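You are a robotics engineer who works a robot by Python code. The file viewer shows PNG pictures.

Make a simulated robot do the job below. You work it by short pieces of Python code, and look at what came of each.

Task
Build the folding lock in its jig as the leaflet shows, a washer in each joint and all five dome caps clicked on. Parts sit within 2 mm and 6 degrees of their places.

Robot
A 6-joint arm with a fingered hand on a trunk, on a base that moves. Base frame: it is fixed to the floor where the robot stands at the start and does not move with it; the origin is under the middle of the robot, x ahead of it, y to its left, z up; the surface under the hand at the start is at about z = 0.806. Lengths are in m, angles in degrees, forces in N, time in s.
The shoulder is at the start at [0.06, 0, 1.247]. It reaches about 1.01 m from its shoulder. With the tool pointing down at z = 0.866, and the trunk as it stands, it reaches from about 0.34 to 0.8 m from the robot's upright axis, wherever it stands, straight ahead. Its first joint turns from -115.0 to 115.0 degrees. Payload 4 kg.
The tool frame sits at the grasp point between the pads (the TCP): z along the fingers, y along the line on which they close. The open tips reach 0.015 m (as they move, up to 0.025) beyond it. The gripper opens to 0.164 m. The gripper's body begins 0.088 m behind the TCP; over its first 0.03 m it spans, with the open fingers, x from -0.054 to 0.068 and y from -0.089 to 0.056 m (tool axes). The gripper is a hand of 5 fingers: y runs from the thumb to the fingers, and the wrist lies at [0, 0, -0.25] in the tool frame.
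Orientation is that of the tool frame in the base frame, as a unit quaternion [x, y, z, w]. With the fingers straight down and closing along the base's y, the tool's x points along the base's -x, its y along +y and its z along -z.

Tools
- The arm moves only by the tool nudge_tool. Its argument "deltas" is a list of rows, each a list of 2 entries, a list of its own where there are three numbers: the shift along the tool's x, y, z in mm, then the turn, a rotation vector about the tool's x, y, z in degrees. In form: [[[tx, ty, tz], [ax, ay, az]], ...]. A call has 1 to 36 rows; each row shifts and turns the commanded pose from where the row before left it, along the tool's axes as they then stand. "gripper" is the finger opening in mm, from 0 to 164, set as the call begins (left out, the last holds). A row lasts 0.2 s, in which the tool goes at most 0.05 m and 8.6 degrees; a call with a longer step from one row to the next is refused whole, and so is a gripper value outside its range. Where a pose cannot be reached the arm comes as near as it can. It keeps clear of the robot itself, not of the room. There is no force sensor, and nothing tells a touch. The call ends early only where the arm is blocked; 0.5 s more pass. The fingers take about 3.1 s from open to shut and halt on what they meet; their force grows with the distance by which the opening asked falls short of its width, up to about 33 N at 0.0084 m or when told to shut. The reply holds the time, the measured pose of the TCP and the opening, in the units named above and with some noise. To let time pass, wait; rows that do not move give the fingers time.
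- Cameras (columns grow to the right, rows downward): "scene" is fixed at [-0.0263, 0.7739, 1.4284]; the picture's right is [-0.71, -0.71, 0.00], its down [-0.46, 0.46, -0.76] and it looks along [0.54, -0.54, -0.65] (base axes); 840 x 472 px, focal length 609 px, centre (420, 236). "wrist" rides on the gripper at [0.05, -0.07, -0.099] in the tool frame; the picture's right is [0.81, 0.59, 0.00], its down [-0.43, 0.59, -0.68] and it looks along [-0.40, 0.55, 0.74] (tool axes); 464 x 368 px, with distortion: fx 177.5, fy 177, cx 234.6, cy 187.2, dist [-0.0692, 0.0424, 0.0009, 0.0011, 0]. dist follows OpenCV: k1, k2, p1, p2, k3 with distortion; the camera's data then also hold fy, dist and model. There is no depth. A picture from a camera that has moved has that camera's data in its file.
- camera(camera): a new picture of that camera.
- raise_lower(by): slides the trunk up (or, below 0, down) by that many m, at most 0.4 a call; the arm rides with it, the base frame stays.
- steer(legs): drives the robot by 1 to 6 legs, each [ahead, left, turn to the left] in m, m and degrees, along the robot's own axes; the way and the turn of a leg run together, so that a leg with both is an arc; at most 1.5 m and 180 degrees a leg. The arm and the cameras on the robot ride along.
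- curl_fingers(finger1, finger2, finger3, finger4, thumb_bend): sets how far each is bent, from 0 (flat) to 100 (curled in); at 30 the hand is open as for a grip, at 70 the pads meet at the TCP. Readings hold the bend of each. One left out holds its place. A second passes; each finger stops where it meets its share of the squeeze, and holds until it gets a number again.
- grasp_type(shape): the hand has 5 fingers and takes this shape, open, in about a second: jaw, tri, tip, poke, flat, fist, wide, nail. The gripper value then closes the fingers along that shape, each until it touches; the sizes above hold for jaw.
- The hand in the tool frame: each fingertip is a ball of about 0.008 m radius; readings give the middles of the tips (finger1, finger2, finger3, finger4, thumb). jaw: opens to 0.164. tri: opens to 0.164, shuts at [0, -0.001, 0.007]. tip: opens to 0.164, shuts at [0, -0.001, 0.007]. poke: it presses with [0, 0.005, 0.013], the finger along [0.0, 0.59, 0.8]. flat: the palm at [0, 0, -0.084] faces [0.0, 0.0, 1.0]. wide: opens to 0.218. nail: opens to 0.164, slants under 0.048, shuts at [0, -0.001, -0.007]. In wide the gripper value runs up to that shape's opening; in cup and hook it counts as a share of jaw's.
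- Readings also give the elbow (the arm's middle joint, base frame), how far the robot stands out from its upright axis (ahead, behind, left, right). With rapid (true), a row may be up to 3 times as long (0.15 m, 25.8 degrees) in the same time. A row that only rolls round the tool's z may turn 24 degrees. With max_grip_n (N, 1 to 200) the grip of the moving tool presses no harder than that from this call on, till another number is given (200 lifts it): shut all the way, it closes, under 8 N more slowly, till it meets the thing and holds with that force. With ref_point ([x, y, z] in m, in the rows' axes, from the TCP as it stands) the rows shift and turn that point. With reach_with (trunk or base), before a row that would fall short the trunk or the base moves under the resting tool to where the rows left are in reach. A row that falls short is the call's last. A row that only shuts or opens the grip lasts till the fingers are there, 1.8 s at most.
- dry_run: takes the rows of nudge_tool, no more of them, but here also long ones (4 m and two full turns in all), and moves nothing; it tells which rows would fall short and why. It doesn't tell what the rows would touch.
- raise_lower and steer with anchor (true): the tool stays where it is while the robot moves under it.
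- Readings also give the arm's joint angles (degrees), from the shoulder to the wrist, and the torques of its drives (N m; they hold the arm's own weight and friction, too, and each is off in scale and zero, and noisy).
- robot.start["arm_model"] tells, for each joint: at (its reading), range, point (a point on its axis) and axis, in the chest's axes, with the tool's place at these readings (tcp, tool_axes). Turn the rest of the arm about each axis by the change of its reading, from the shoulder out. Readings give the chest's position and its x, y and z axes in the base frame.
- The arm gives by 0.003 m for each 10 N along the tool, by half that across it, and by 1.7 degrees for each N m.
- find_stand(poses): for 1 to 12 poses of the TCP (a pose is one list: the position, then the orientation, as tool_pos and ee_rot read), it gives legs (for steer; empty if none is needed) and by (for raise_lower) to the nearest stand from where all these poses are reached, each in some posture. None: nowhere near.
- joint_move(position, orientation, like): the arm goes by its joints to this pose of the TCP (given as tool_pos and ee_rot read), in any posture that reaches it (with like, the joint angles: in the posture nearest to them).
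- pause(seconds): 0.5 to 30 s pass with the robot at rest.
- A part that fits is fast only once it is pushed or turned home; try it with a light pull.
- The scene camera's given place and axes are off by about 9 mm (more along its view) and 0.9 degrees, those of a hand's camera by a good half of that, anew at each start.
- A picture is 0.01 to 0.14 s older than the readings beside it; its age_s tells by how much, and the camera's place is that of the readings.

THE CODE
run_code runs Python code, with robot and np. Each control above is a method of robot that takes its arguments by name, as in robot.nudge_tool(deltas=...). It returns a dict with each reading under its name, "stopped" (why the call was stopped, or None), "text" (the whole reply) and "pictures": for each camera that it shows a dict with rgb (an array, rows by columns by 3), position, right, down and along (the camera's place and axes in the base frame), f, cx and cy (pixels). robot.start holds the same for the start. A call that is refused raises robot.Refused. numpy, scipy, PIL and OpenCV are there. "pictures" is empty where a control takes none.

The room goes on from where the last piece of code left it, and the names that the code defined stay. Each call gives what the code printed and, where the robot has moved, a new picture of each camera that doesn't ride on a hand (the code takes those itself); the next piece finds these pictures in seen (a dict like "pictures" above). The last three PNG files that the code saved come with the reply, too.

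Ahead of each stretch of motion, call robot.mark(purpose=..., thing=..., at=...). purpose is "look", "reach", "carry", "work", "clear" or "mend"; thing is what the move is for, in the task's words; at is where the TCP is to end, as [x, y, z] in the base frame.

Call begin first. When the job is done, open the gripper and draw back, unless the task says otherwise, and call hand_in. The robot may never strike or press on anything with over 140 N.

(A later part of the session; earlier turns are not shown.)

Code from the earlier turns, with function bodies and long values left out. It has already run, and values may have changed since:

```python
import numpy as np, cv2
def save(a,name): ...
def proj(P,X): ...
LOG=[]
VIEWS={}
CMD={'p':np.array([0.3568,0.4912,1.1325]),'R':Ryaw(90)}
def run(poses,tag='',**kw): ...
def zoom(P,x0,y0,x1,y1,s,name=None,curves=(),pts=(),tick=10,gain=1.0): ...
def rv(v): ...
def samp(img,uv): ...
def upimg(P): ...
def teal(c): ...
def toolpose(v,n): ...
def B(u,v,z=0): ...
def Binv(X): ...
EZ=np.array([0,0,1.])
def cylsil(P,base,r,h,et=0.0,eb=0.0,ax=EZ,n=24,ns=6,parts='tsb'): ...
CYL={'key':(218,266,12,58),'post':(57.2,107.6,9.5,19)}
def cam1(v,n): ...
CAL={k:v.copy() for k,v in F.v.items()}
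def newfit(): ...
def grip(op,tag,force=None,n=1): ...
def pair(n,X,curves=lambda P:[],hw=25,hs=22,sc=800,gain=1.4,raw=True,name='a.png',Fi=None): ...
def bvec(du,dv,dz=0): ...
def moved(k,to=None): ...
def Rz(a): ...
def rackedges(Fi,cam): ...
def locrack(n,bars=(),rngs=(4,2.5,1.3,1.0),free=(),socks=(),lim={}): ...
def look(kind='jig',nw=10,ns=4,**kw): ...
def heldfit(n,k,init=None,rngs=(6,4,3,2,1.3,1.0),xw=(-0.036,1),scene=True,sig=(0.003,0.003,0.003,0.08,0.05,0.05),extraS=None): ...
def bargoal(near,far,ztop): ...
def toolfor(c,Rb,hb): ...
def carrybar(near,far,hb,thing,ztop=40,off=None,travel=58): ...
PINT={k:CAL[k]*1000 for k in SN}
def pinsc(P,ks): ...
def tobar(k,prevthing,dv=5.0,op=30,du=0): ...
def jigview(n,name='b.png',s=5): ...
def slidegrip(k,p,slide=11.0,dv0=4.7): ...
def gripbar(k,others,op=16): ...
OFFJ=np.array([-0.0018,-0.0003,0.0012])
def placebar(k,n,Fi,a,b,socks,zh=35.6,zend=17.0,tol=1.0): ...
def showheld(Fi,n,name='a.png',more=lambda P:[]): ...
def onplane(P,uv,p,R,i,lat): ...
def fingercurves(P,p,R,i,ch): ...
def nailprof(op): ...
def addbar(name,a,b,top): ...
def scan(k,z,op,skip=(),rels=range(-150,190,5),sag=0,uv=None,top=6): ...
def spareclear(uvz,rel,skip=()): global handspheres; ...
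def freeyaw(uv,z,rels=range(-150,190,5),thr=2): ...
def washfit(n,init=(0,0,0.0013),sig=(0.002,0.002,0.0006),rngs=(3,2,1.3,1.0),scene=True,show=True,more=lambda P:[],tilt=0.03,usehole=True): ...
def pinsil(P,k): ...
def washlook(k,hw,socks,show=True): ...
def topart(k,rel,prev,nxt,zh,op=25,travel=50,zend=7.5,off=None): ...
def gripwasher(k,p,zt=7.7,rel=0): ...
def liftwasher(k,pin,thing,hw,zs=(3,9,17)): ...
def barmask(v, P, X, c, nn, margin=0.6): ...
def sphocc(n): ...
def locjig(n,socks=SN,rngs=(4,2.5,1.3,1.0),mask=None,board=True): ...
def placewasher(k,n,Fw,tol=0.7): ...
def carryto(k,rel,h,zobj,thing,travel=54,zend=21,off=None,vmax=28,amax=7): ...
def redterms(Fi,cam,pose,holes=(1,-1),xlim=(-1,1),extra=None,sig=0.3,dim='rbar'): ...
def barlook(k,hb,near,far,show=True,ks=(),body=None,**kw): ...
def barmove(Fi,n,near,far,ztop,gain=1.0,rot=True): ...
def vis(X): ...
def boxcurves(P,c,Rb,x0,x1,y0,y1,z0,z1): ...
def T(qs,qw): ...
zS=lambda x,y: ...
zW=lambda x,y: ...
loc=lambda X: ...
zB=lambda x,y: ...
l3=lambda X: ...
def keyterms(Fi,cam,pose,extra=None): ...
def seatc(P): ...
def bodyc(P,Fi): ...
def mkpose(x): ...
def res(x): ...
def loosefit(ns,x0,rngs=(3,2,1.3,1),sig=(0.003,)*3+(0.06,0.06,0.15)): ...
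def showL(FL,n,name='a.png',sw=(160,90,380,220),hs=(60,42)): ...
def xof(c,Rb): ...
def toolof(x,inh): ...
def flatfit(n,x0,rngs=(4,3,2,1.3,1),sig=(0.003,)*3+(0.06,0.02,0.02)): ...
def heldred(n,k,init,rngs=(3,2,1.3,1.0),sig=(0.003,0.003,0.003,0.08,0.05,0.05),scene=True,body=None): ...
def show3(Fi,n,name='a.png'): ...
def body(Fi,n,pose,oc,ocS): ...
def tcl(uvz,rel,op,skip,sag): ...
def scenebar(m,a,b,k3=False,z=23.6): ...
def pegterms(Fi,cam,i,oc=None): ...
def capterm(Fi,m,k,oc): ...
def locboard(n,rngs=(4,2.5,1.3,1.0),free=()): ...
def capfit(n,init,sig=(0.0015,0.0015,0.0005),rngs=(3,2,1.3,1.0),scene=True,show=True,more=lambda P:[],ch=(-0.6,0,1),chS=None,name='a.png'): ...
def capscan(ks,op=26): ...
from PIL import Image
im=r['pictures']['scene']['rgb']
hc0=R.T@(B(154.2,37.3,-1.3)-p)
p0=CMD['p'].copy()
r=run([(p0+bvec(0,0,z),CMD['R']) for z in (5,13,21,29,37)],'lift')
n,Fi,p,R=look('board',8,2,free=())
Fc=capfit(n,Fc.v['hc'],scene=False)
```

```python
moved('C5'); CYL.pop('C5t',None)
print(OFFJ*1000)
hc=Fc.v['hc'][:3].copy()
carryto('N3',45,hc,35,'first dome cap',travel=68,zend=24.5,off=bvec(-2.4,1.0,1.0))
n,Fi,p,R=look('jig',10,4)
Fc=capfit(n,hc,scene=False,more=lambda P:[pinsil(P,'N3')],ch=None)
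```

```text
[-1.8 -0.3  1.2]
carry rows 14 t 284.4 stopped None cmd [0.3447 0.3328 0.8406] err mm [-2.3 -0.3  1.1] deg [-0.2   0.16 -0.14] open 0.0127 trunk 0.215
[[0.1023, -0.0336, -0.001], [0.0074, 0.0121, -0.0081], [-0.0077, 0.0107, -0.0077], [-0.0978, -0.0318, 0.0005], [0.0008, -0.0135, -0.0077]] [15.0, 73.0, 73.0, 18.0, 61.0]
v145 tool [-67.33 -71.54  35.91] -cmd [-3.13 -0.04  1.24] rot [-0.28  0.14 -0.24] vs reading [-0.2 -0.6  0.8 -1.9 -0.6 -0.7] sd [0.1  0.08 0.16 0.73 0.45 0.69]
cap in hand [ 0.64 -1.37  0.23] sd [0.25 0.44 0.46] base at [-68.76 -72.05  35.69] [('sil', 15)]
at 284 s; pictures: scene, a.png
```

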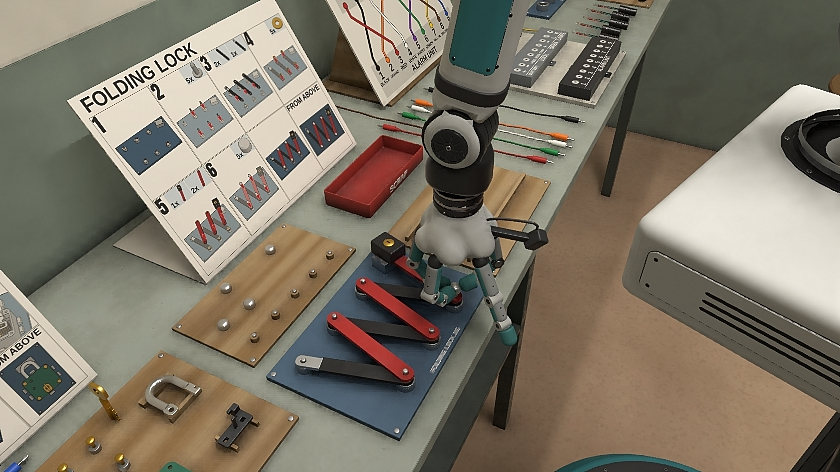

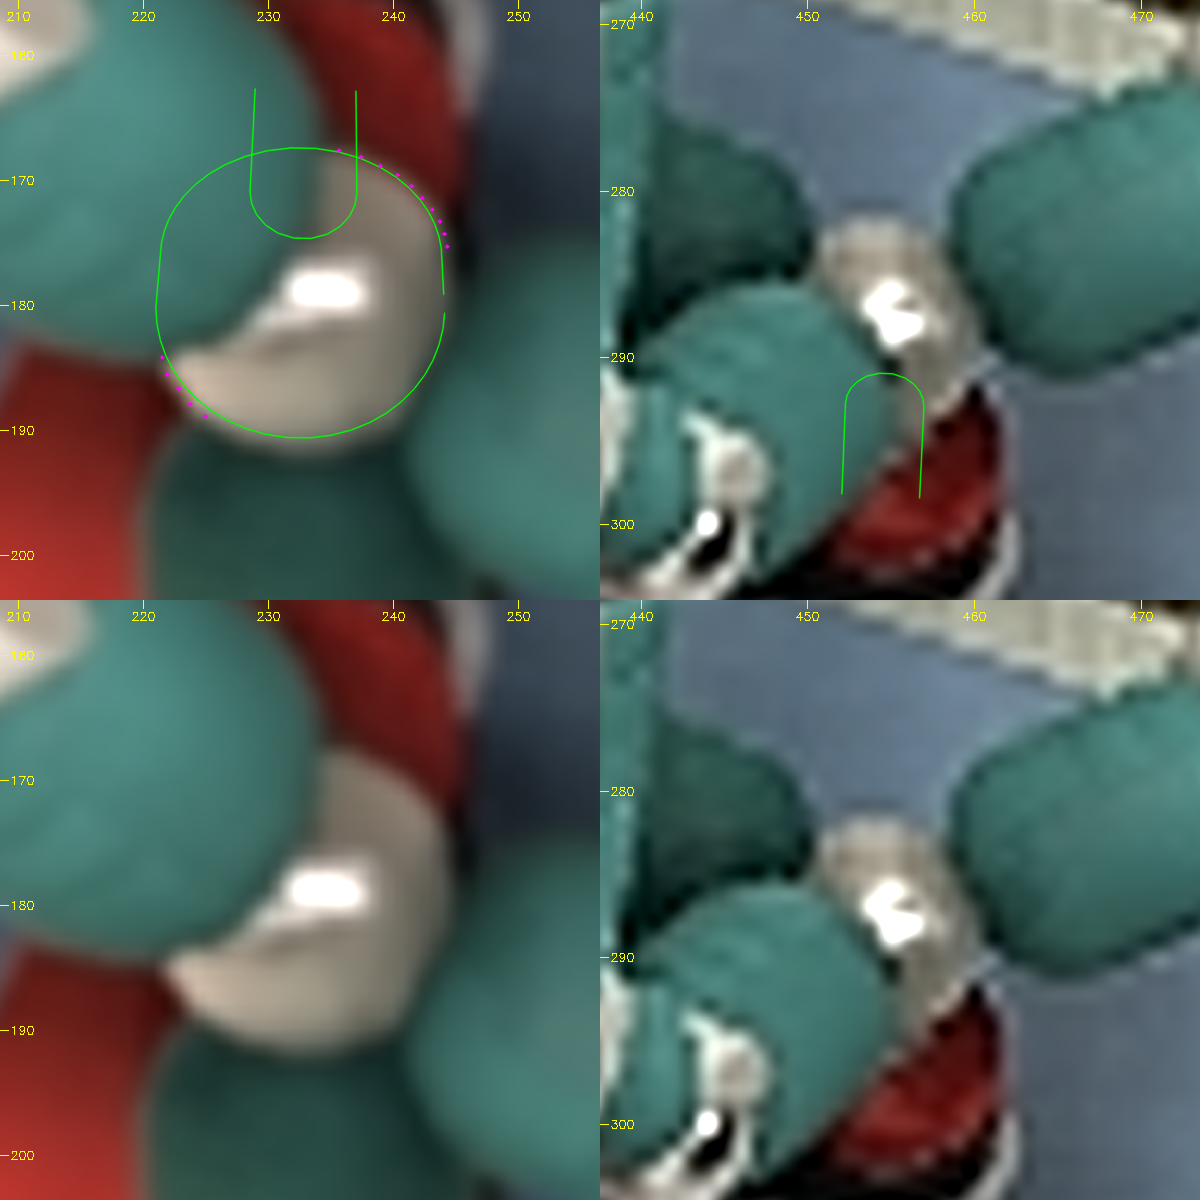

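```python
print({k:np.round(np.array(CAL[k])*1000,2) for k in CAL if 'cap' in k.lower() or k in('C1','C2','C3','C4')})
```

```text
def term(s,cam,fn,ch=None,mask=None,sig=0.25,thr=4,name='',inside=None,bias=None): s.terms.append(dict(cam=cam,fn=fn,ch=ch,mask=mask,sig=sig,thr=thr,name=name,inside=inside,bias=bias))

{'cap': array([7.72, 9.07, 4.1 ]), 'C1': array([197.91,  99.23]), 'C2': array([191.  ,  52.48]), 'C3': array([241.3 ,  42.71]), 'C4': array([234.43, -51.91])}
at 284 s; pictures: none, as the robot has not moved
```

```python
CAPS=[0.008,0.0093,0.0048]
def capfit2(n,init,sig=(0.0015,0.0015,0.0006),rngs=(2.5,1.8,1.3,1.0),scene=True,show=True,more=lambda P:[],ch=None,name='a.png',shape=False):
    Fi=newfit(); Fi.add('hc',np.r_[init[:3],0,0],[*sig,0.02,0.02]); Fi.add('cs',np.array(CAPS),[0.0004,0.0008,0.0015] if shape else [1e-5]*3)
    def pose(v):
        p,R=toolpose(v,n); return p+R@v['hc'][:3],-(R@rv(np.r_[v['hc'][3:],0]))[:,2]
    def sil(v,P):
        c,ax=pose(v); return cylsil(P,c,*v['cs'],0.0003,ax=ax,ns=2)
    def mk(v,P,X,c,nn):
        up=upimg(P); f=lambda o:samp(up,(c+nn*o+0.5)*3-0.5)
        return ~teal(f(1.8))&~teal(f(-1.8))&~teal(f(0))
    def mkw(v,P,X,c,nn):
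        cc=c.mean(0); a=np.degrees(np.arctan2(c[:,1]-cc[1],c[:,0]-cc[0]))
        return mk(v,P,X,c,nn)|((a>65)&(a<135))
    Fi.term(n,sil,ch=ch,mask=mkw,name='sil',thr=2,sig=0.4)
    if scene: Fi.term('S'+n,sil,ch=None,mask=mk,name='silS',thr=4,sig=0.4)
    Fi.solve(rngs); Fi.pose=pose; c,ax=pose(Fi.v)
    print('cap in hand',(Fi.v['hc'][:3]*1000).round(2),'sd',(Fi.sd['hc'][:3]*1000).round(2),'base at',Binv(c).round(2),(Fi.v['cs']*1000).round(2),[(t['name'],int(t['ok'].sum())) for t in Fi.terms])
    if show: pair(n,c+ax*0.004,Fi=Fi,hw=20,hs=13,sc=600,gain=1.6,curves=more,name=name)
    return Fi
Fc=capfit2(n,[0.0005,0,0.0012],shape=True)
```

```text
cap in hand [-0.07 -0.1   1.65] sd [0.27 0.31 0.45] base at [-67.36 -71.67  34.26] [8.36 9.38 4.27] [('sil', 21), ('silS', 15)]
at 284 s; pictures: a.png
```

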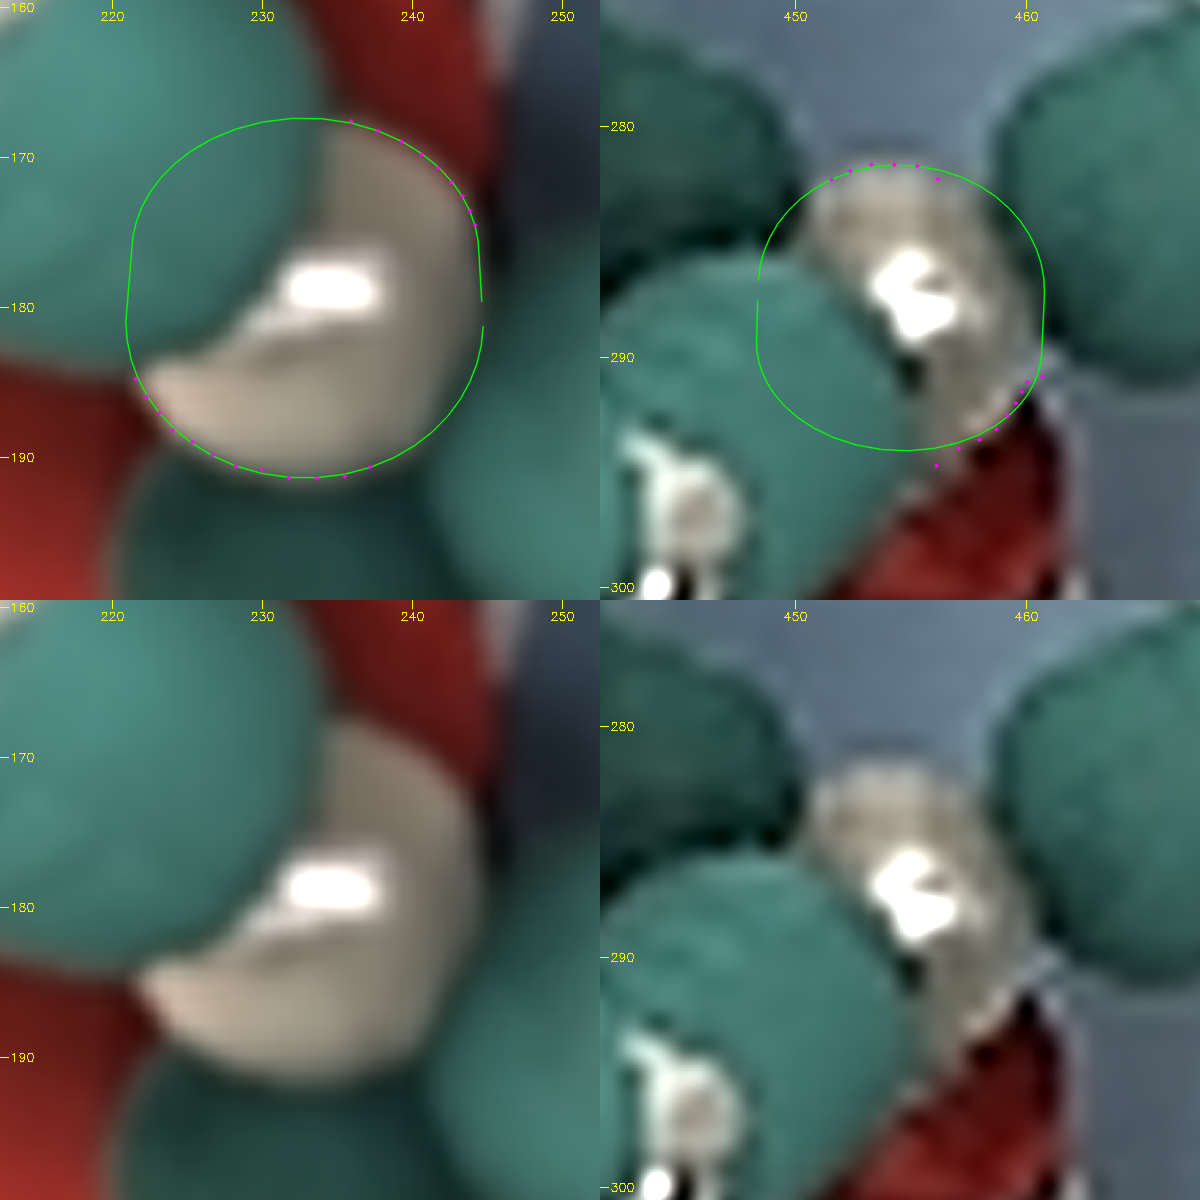

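```python
CAPS[:]=[0.0083,0.0094,0.0043]
hc=Fc.v['hc'][:3].copy(); cb=Binv(Fc.pose(Fc.v)[0]); e=np.array(PINT['N3'])-cb[:2]
run([(CMD['p']+bvec(e[0],e[1],30.6-cb[2]),CMD['R'])],'align')
n,Fi,p,R=look('jig',10,4); Fc=capfit2(n,hc,more=lambda P:[pinsil(P,'N3')]); cb=Binv(Fc.pose(Fc.v)[0]); e=np.array(PINT['N3'])-cb[:2]; print(e)
```

```text
align rows 1 t 285.0 stopped None cmd [0.3444 0.3326 0.837 ] err mm [-3.3  0.7  0.5] deg [ 0.11 -0.03 -0.25] open 0.0127 trunk 0.215
v146 tool [-67.11 -71.42  32.3 ] -cmd [-2.71  0.41  1.29] rot [ 0.01 -0.14 -0.3 ] vs reading [ 0.4 -0.4  0.9 -2.1 -1.5 -1.1] sd [0.1  0.09 0.18 0.78 0.47 0.73]
cap in hand [-0.07 -0.09  1.6 ] sd [0.2  0.27 0.33] base at [-67.12 -71.54  30.7 ] [8.3 9.4 4.3] [('sil', 22), ('silS', 16)]
[-0.55971647 -0.31432313]
at 285 s; pictures: scene, a.png
```

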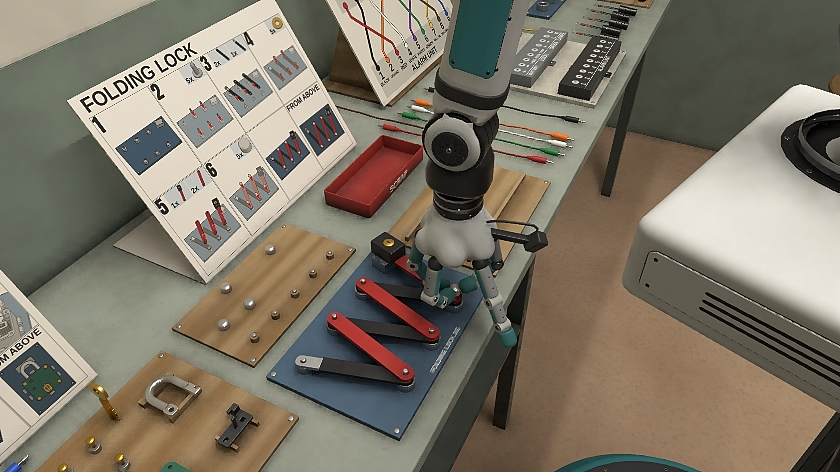

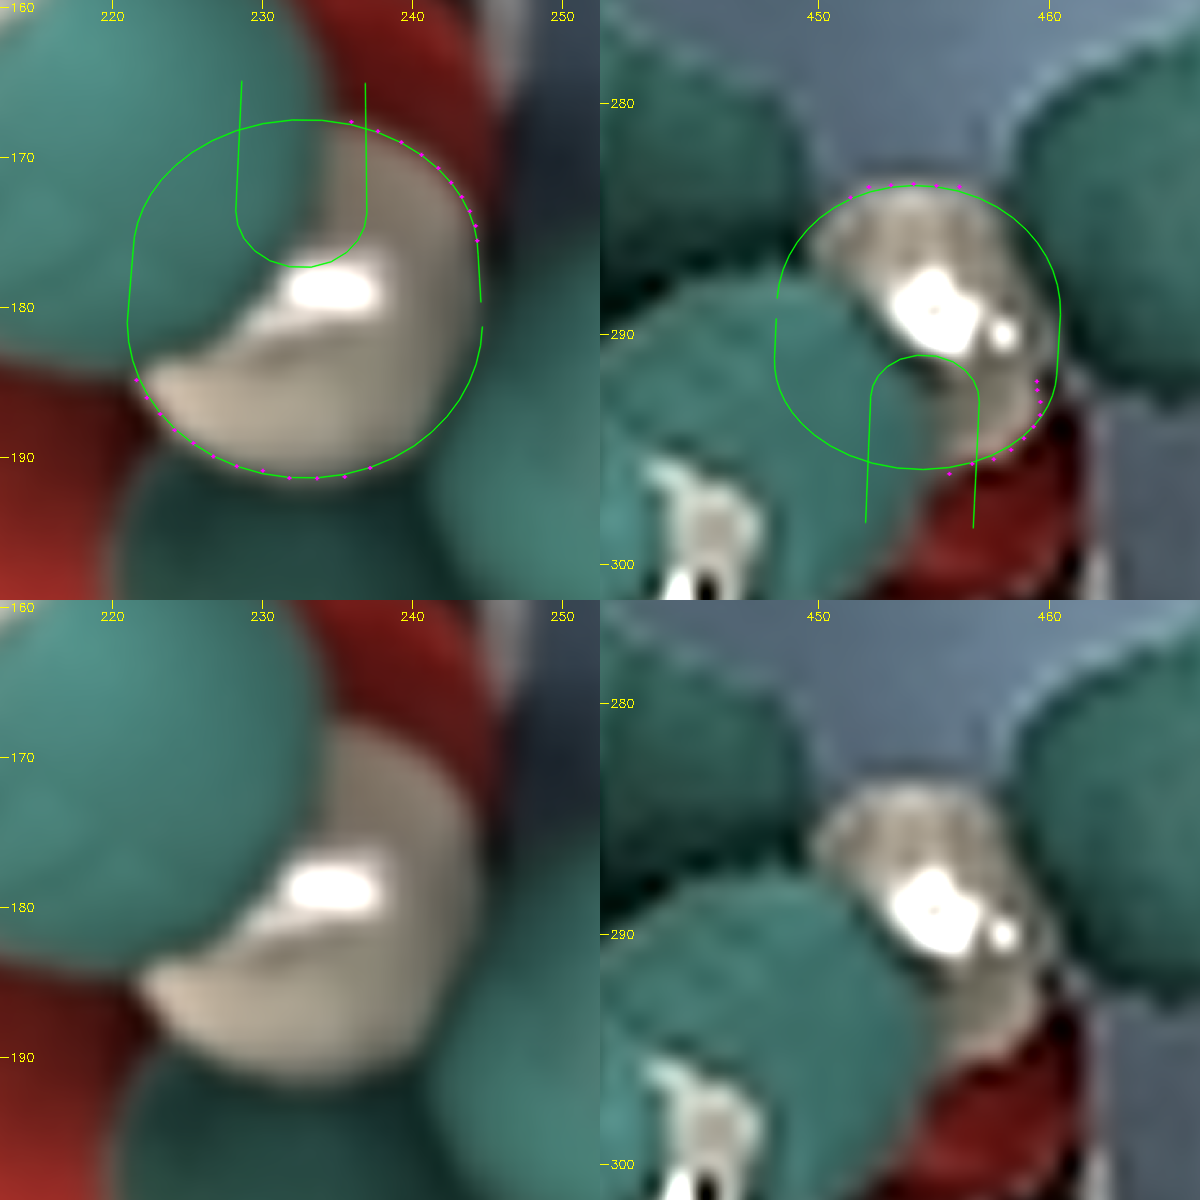

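```python
p0=CMD['p'].copy(); dz=cb[2]-25.5
r=run([(p0+bvec(e[0]*0.9,e[1]*0.9,-dz*f),CMD['R']) for f in (0.16,0.5,1)],'thread'); print(r['fingertips'],r['bend'])
n,Fi,p,R=look('jig',10,4); Fc=capfit2(n,hc,sig=(0.0015,0.0015,0.0015),more=lambda P:[pinsil(P,'N3')]); cb=Binv(Fc.pose(Fc.v)[0]); e=np.array(PINT['N3'])-cb[:2]; print(e)
print([k for k in LOG[-1]]); print([ (d['tag'],d.get('joint_torques',d.get('torques'))) for d in LOG[-3:]])
```

```text
thread rows 3 t 285.8 stopped None cmd [0.344  0.3321 0.8318] err mm [-1.8 -0.7  2.4] deg [ 0.11 -0.03 -0.25] open 0.0128 trunk 0.215
[[0.1023, -0.0336, -0.001], [0.008, 0.0109, -0.0082], [-0.0077, 0.0107, -0.0077], [-0.0978, -0.0318, 0.0005], [0.0003, -0.013, -0.0082]] [15.0, 73.0, 73.0, 18.0, 61.0]
v147 tool [-67.65 -71.73  28.02] -cmd [-2.73  0.38  2.22] rot [ 0.05 -0.12 -0.26] vs reading [-0.6 -0.2  0.3 -0.9 -0.9 -0.3] sd [0.12 0.1  0.19 0.84 0.45 0.79]
cap in hand [-0.29  0.27  2.63] sd [0.21 0.27 0.34] base at [-67.25 -71.75  25.39] [8.3 9.4 4.3] [('sil', 23), ('silS', 16)]
[-0.43124678 -0.10059044]
['stopped', 'text', 't', 'tool_pos', 'ee_rot', 'opening', 'shape', 'bend', 'fingertips', 'joint angles', 'joint torques', 'elbow', "joints allow a turn about the tool's z of", 'trunk travel left (down, up)', 'robot x, y, heading', 'stands out', 'chest position', 'chest axes', 'tag', 'cp', 'cR']
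[('carry', None), ('align', None), ('thread', None)]
at 286 s; pictures: scene, a.png
```

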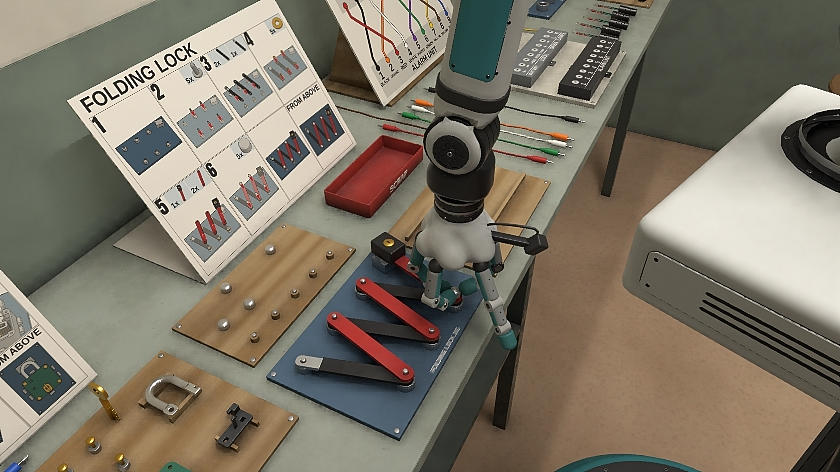

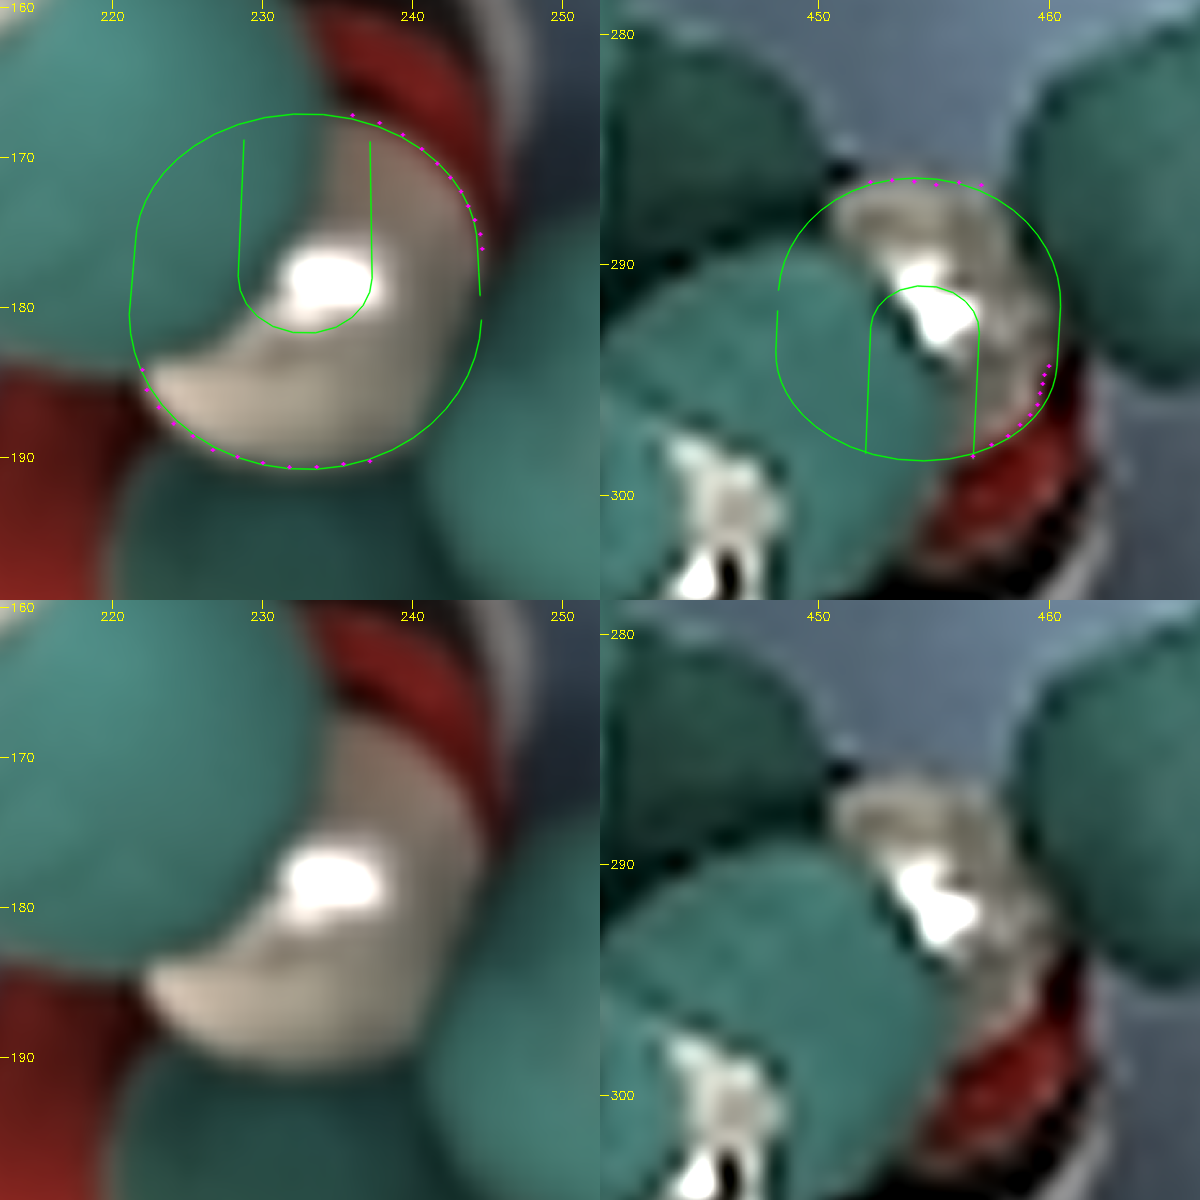

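```python
robot.mark(purpose='work',thing='first dome cap: press till it clicks',at=list(B(*PINT['N3'],25.3)))
pT=CMD['p'].copy()
r=run([(pT+bvec(0,0,-z),CMD['R']) for z in (1.5,3.5,5.5,7.5)],'press',gripper=0,max_grip_n=12); print(r['fingertips'],r['bend'])
n,Fi,p,R=look('jig',10,4); Fc=capfit2(n,Fc.v['hc'],sig=(0.0015,0.0015,0.0015),more=lambda P:[pinsil(P,'N3')]); cb=Binv(Fc.pose(Fc.v)[0])
for d in LOG[-4:]: print(d['tag'],d['joint torques'])
```

```text
press rows 4 t 287.0 stopped None cmd [0.344  0.3321 0.8243] err mm [-3.7 -0.4  3.8] deg [ 0.11 -0.03 -0.14] open 0.011 trunk 0.215
[[0.0956, -0.0304, 0.0021], [0.0071, 0.0095, -0.0096], [-0.0055, 0.0074, -0.0111], [-0.0978, -0.0321, 0.0017], [-0.0002, -0.0095, -0.0102]] [21.0, 75.0, 75.0, 18.0, 98.0]
v148 tool [-67.7  -72.65  22.83] -cmd [-2.5  -0.52  4.52] rot [ 0.03 -0.1  -0.1 ] vs reading [ 0.9 -0.4  1.  -1.7 -0.3  0.9] sd [0.14 0.12 0.23 1.   0.52 0.93]
cap in hand [-0.82  1.29  0.92] sd [0.28 0.4  0.47] base at [-66.21 -72.33  21.91] [8.3 9.4 4.3] [('sil', 15), ('silS', 9)]
carry [1.25, -18.05, -0.33, -5.14, -0.15, -0.06, -0.09]
align [1.65, -18.02, -0.27, -4.68, -0.02, -0.06, -0.12]
thread [1.19, -17.32, -0.39, -4.9, -0.13, -0.12, -0.08]
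press [0.98, -16.4, -0.3, -4.07, -0.01, -0.21, -0.13]
at 287 s; pictures: scene, a.png
```

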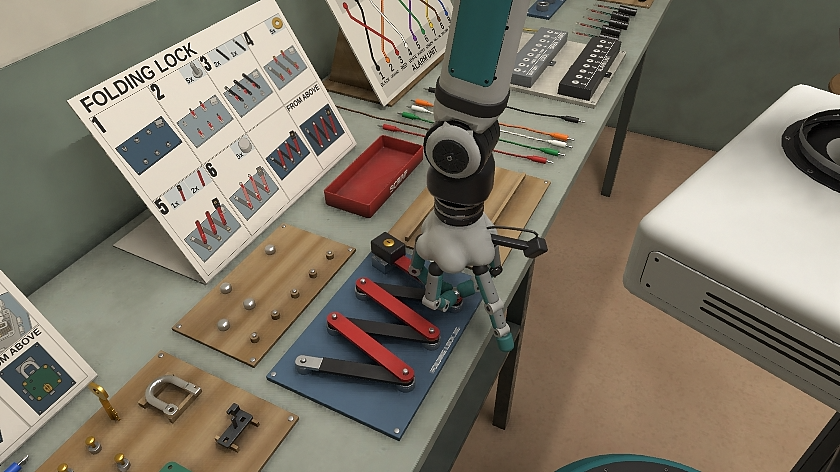

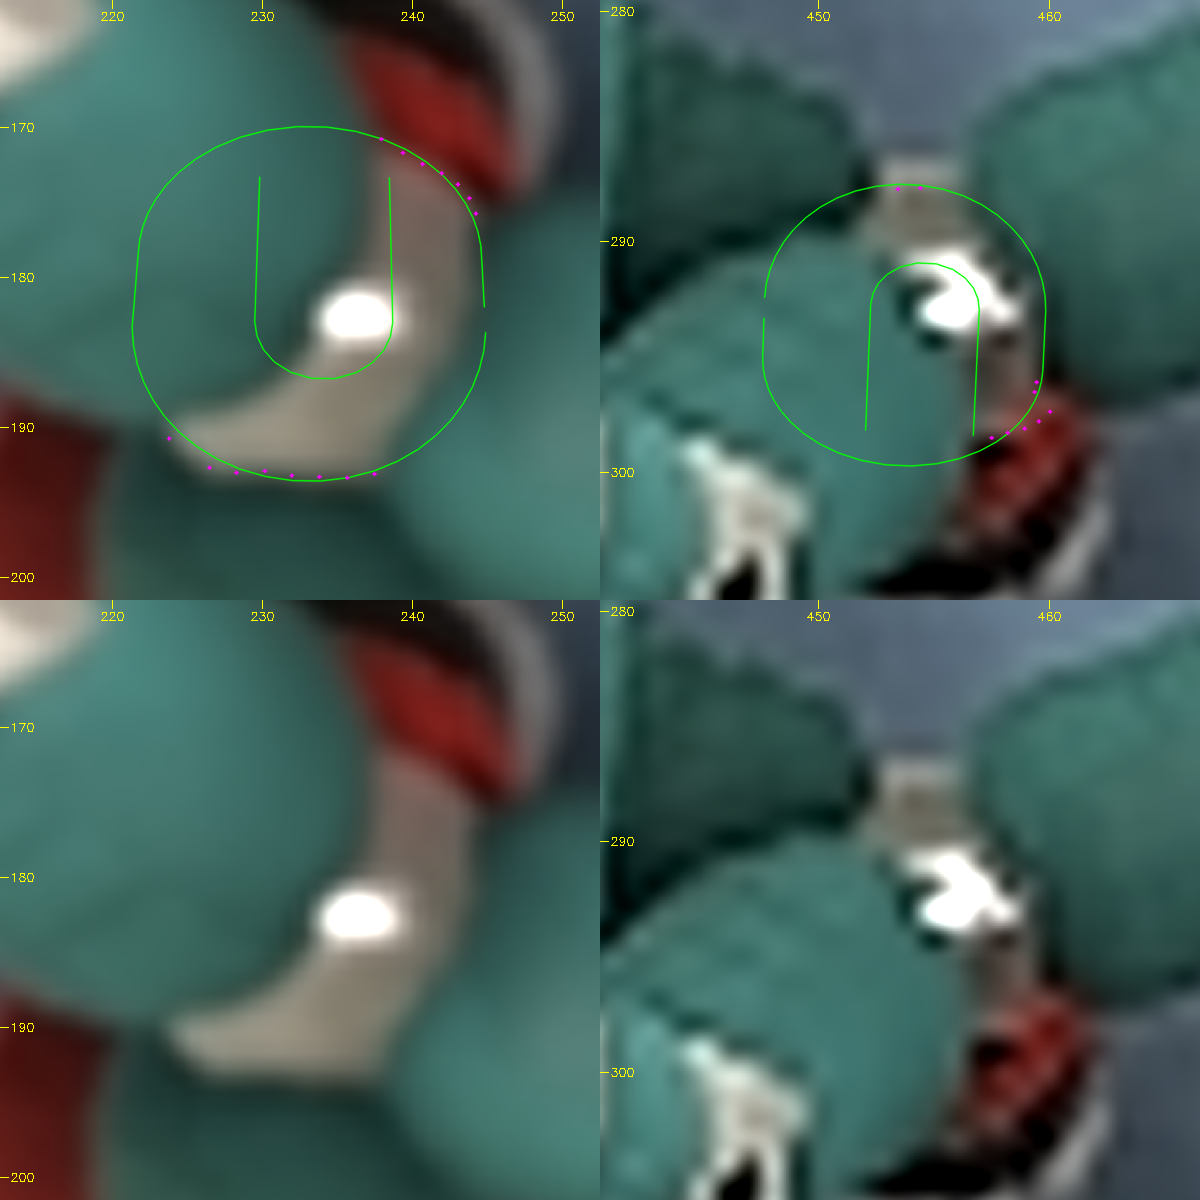

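```python
def comp(ns,X,hw=55,hs=32,sc=500,name='a.png',gain=1.5,curves=lambda P,n:[]):
    cols=[]
    for nn_ in ns:
        col=[]
        for cam,h in((nn_,hw),('S'+nn_,hs)):
            P=cam1(CAL,cam); q=np.round(proj(P,X)[0]); box=(q[0]-h,q[1]-h,q[0]+h,q[1]+h)
            col.append(cv2.resize(zoom(P,*box,sc/2/h,gain=gain,curves=curves(P,nn_)),(sc,sc)))
        cols.append(np.vstack(col))
    save(np.hstack(cols),name)
def tipc(P,n):
    p,R=toolpose(CAL,n); out=[]
    for i in (1,2,4):
        c=p+R@np.array(VIEWS[n]['r']['fingertips'][i]); d=c-P['position']; d/=np.linalg.norm(d); e1=np.cross(d,EZ); e1/=np.linalg.norm(e1); e2=np.cross(d,e1); a=np.linspace(0,2*np.pi,30)
        out.append(c+0.008*(np.outer(np.cos(a),e1)+np.outer(np.sin(a),e2)))
    return out
comp(['v146','v147','v148'],B(*PINT['N3'],30),sc=560,curves=tipc)
```

```text
Traceback (most recent call last):
  File "code159", line 16, in <module>
    comp(['v146','v147','v148'],B(*PINT['N3'],30),sc=560,curves=tipc)
    ~~~~^^^^^^^^^^^^^^^^^^^^^^^^^^^^^^^^^^^^^^^^^^^^^^^^^^^^^^^^^^^^^
  File "code159", line 7, in comp
    col.append(cv2.resize(zoom(P,*box,sc/2/h,gain=gain,curves=curves(P,nn_)),(sc,sc)))
                          ~~~~^^^^^^^^^^^^^^^^^^^^^^^^^^^^^^^^^^^^^^^^^^^^^^
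  File "code7", line 11, in zoom
    cv2.polylines(a,[np.clip(np.round(f(c)*16),-1e8,1e8).astype(np.int32)],False,col,1,cv2.LINE_AA,4)
                                      ~^^^
  File "code7", line 7, in <lambda>
    f=lambda uv:(np.asarray(uv)-[x0,y0])*s+(s-1)/2
                 ~~~~~~~~~~~~~~^~~~~~~~
ValueError: operands could not be broadcast together with shapes (30,3) (2,)
at 287 s; pictures: none, as the robot has not moved
```

```python
comp(['v146','v147','v148'],B(*PINT['N3'],30),sc=560,curves=lambda P,n:[proj(P,x) for x in tipc(P,n)])
```

```text
at 287 s; pictures: a.png
```

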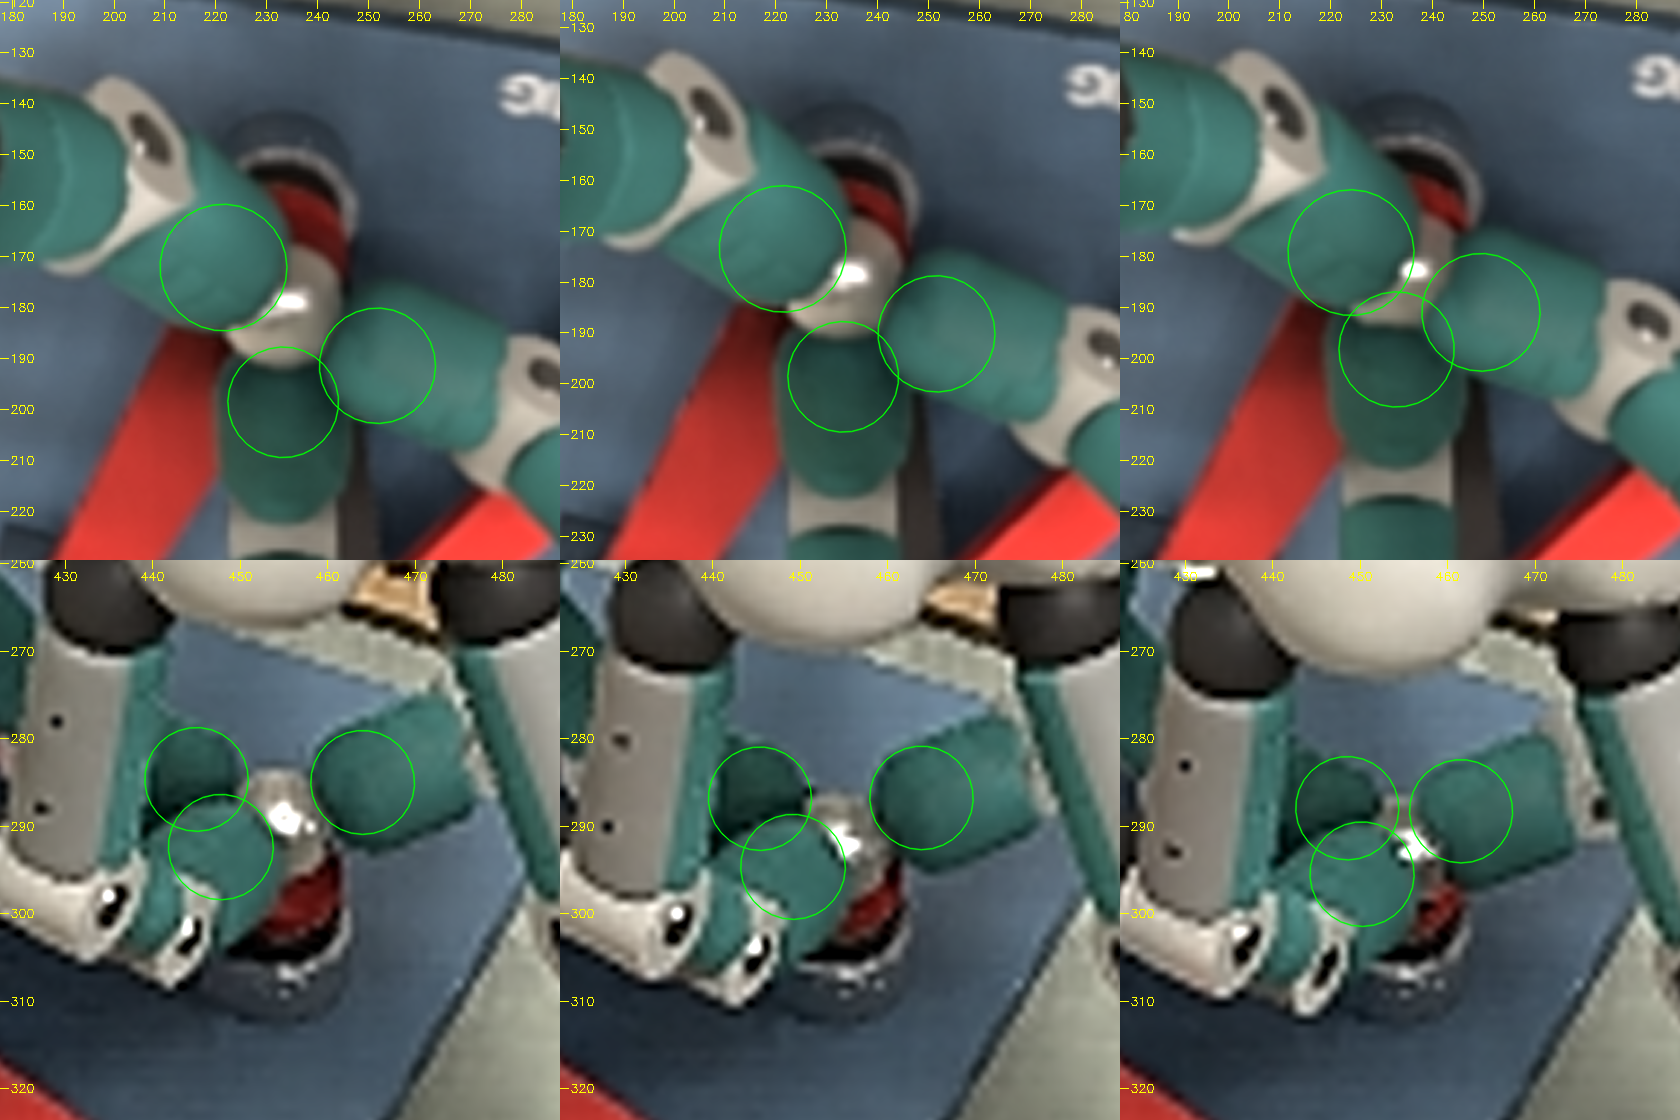

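```python
r=run([(pT+bvec(0,0.3,-z),CMD['R']) for z in (9.5,11.5,13)],'press2'); print(r['fingertips'],r['bend'],r['joint torques'])
n,Fi,p,R=look('jig',10,4)
def capat(P,k,z): return proj(P,cylsil(P,B(*PINT[k],z),*CAPS,0.0003,ns=2))
comp(['v147','v148',n],B(*PINT['N3'],30),hw=30,hs=18,sc=560,curves=lambda P,n:[capat(P,'N3',25.4)])
```

```text
press2 rows 3 t 287.8 stopped None cmd [0.3439 0.3324 0.8188] err mm [-2.3  0.8  8. ] deg [ 0.2  -0.16 -0.14] open 0.0121 trunk 0.215
[[0.0922, -0.0305, 0.0043], [0.0065, 0.0085, -0.0114], [-0.0059, 0.0074, -0.0112], [-0.0983, -0.032, 0.0005], [-0.0001, -0.0098, -0.0108]] [25.0, 75.0, 75.0, 18.0, 99.0] [1.03, -10.53, -0.31, -3.34, 0.07, -0.36, -0.16]
v149 tool [-67.08 -72.31  21.59] -cmd [-1.92 -0.28  8.79] rot [ 0.16 -0.3  -0.13] vs reading [ 0.3 -0.9  0.4 -1.3 -0.9  0.6] sd [0.16 0.13 0.25 1.1  0.52 0.96]
at 289 s; pictures: scene, a.png
```

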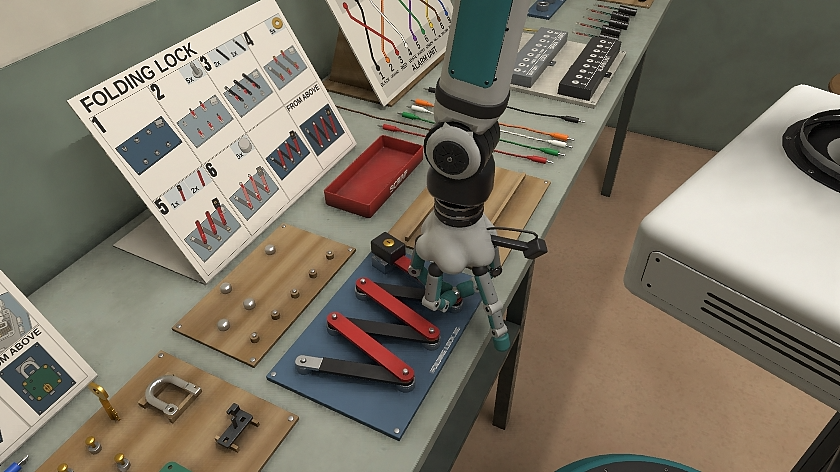

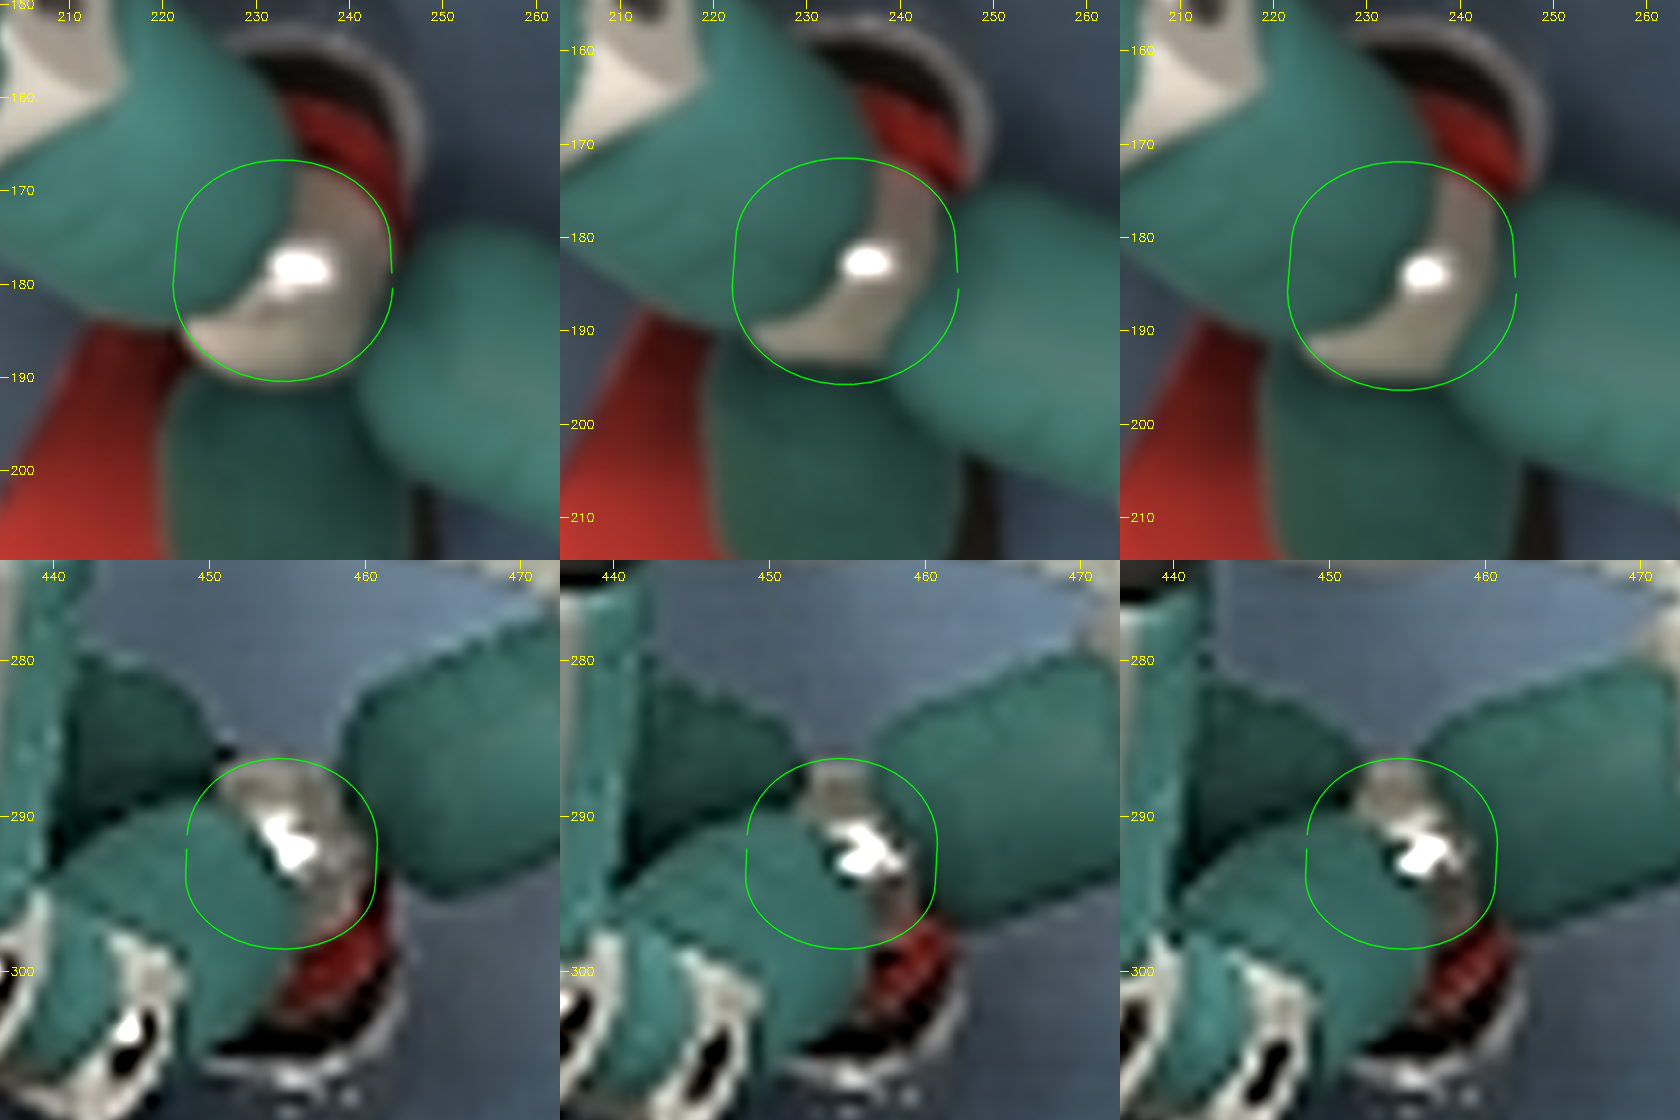

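```python
robot.mark(purpose='work',thing='first dome cap: light pull',at=list(B(*PINT['N3'],31)))
r=run([(pT+bvec(0,0,z),CMD['R']) for z in (-8,-3,0.5,2.5,3.8)],'pull',gripper=0,max_grip_n=5); print(r['fingertips'],r['bend'],r['joint torques'])
n,Fi,p,R=look('jig',10,4); Fc=capfit2(n,hc,sig=(0.0015,0.0015,0.0015),show=False)
comp(['v146','v147',n],B(*PINT['N3'],25),hw=34,hs=20,sc=560,curves=lambda P,n:[capat(P,'N3',25.4)])
```

```text
pull rows 5 t 291.0 stopped None cmd [0.344  0.3321 0.8356] err mm [-2.5 -1.   1.9] deg [ 0.22 -0.05 -0.25] open 0.0092 trunk 0.215
[[0.0922, -0.0305, 0.0043], [0.0071, 0.0086, -0.0092], [-0.0068, 0.0092, -0.009], [-0.0976, -0.0317, 0.0016], [0.0003, -0.0099, -0.0088]] [24.0, 74.0, 74.0, 18.0, 96.0] [1.29, -17.91, -0.44, -4.85, -0.01, -0.03, -0.13]
v150 tool [-67.43 -72.54  31.24] -cmd [-2.28 -0.32  1.63] rot [ 0.05 -0.13 -0.21] vs reading [-0.1 -0.  -1.  -1.4 -0.4  1. ] sd [0.11 0.09 0.16 0.78 0.47 0.76]
cap in hand [-0.13  0.36 -0.38] sd [0.28 0.41 0.48] base at [-67.09 -72.38  31.62] [8.3 9.4 4.3] [('sil', 16), ('silS', 10)]
at 291 s; pictures: scene, a.png
```

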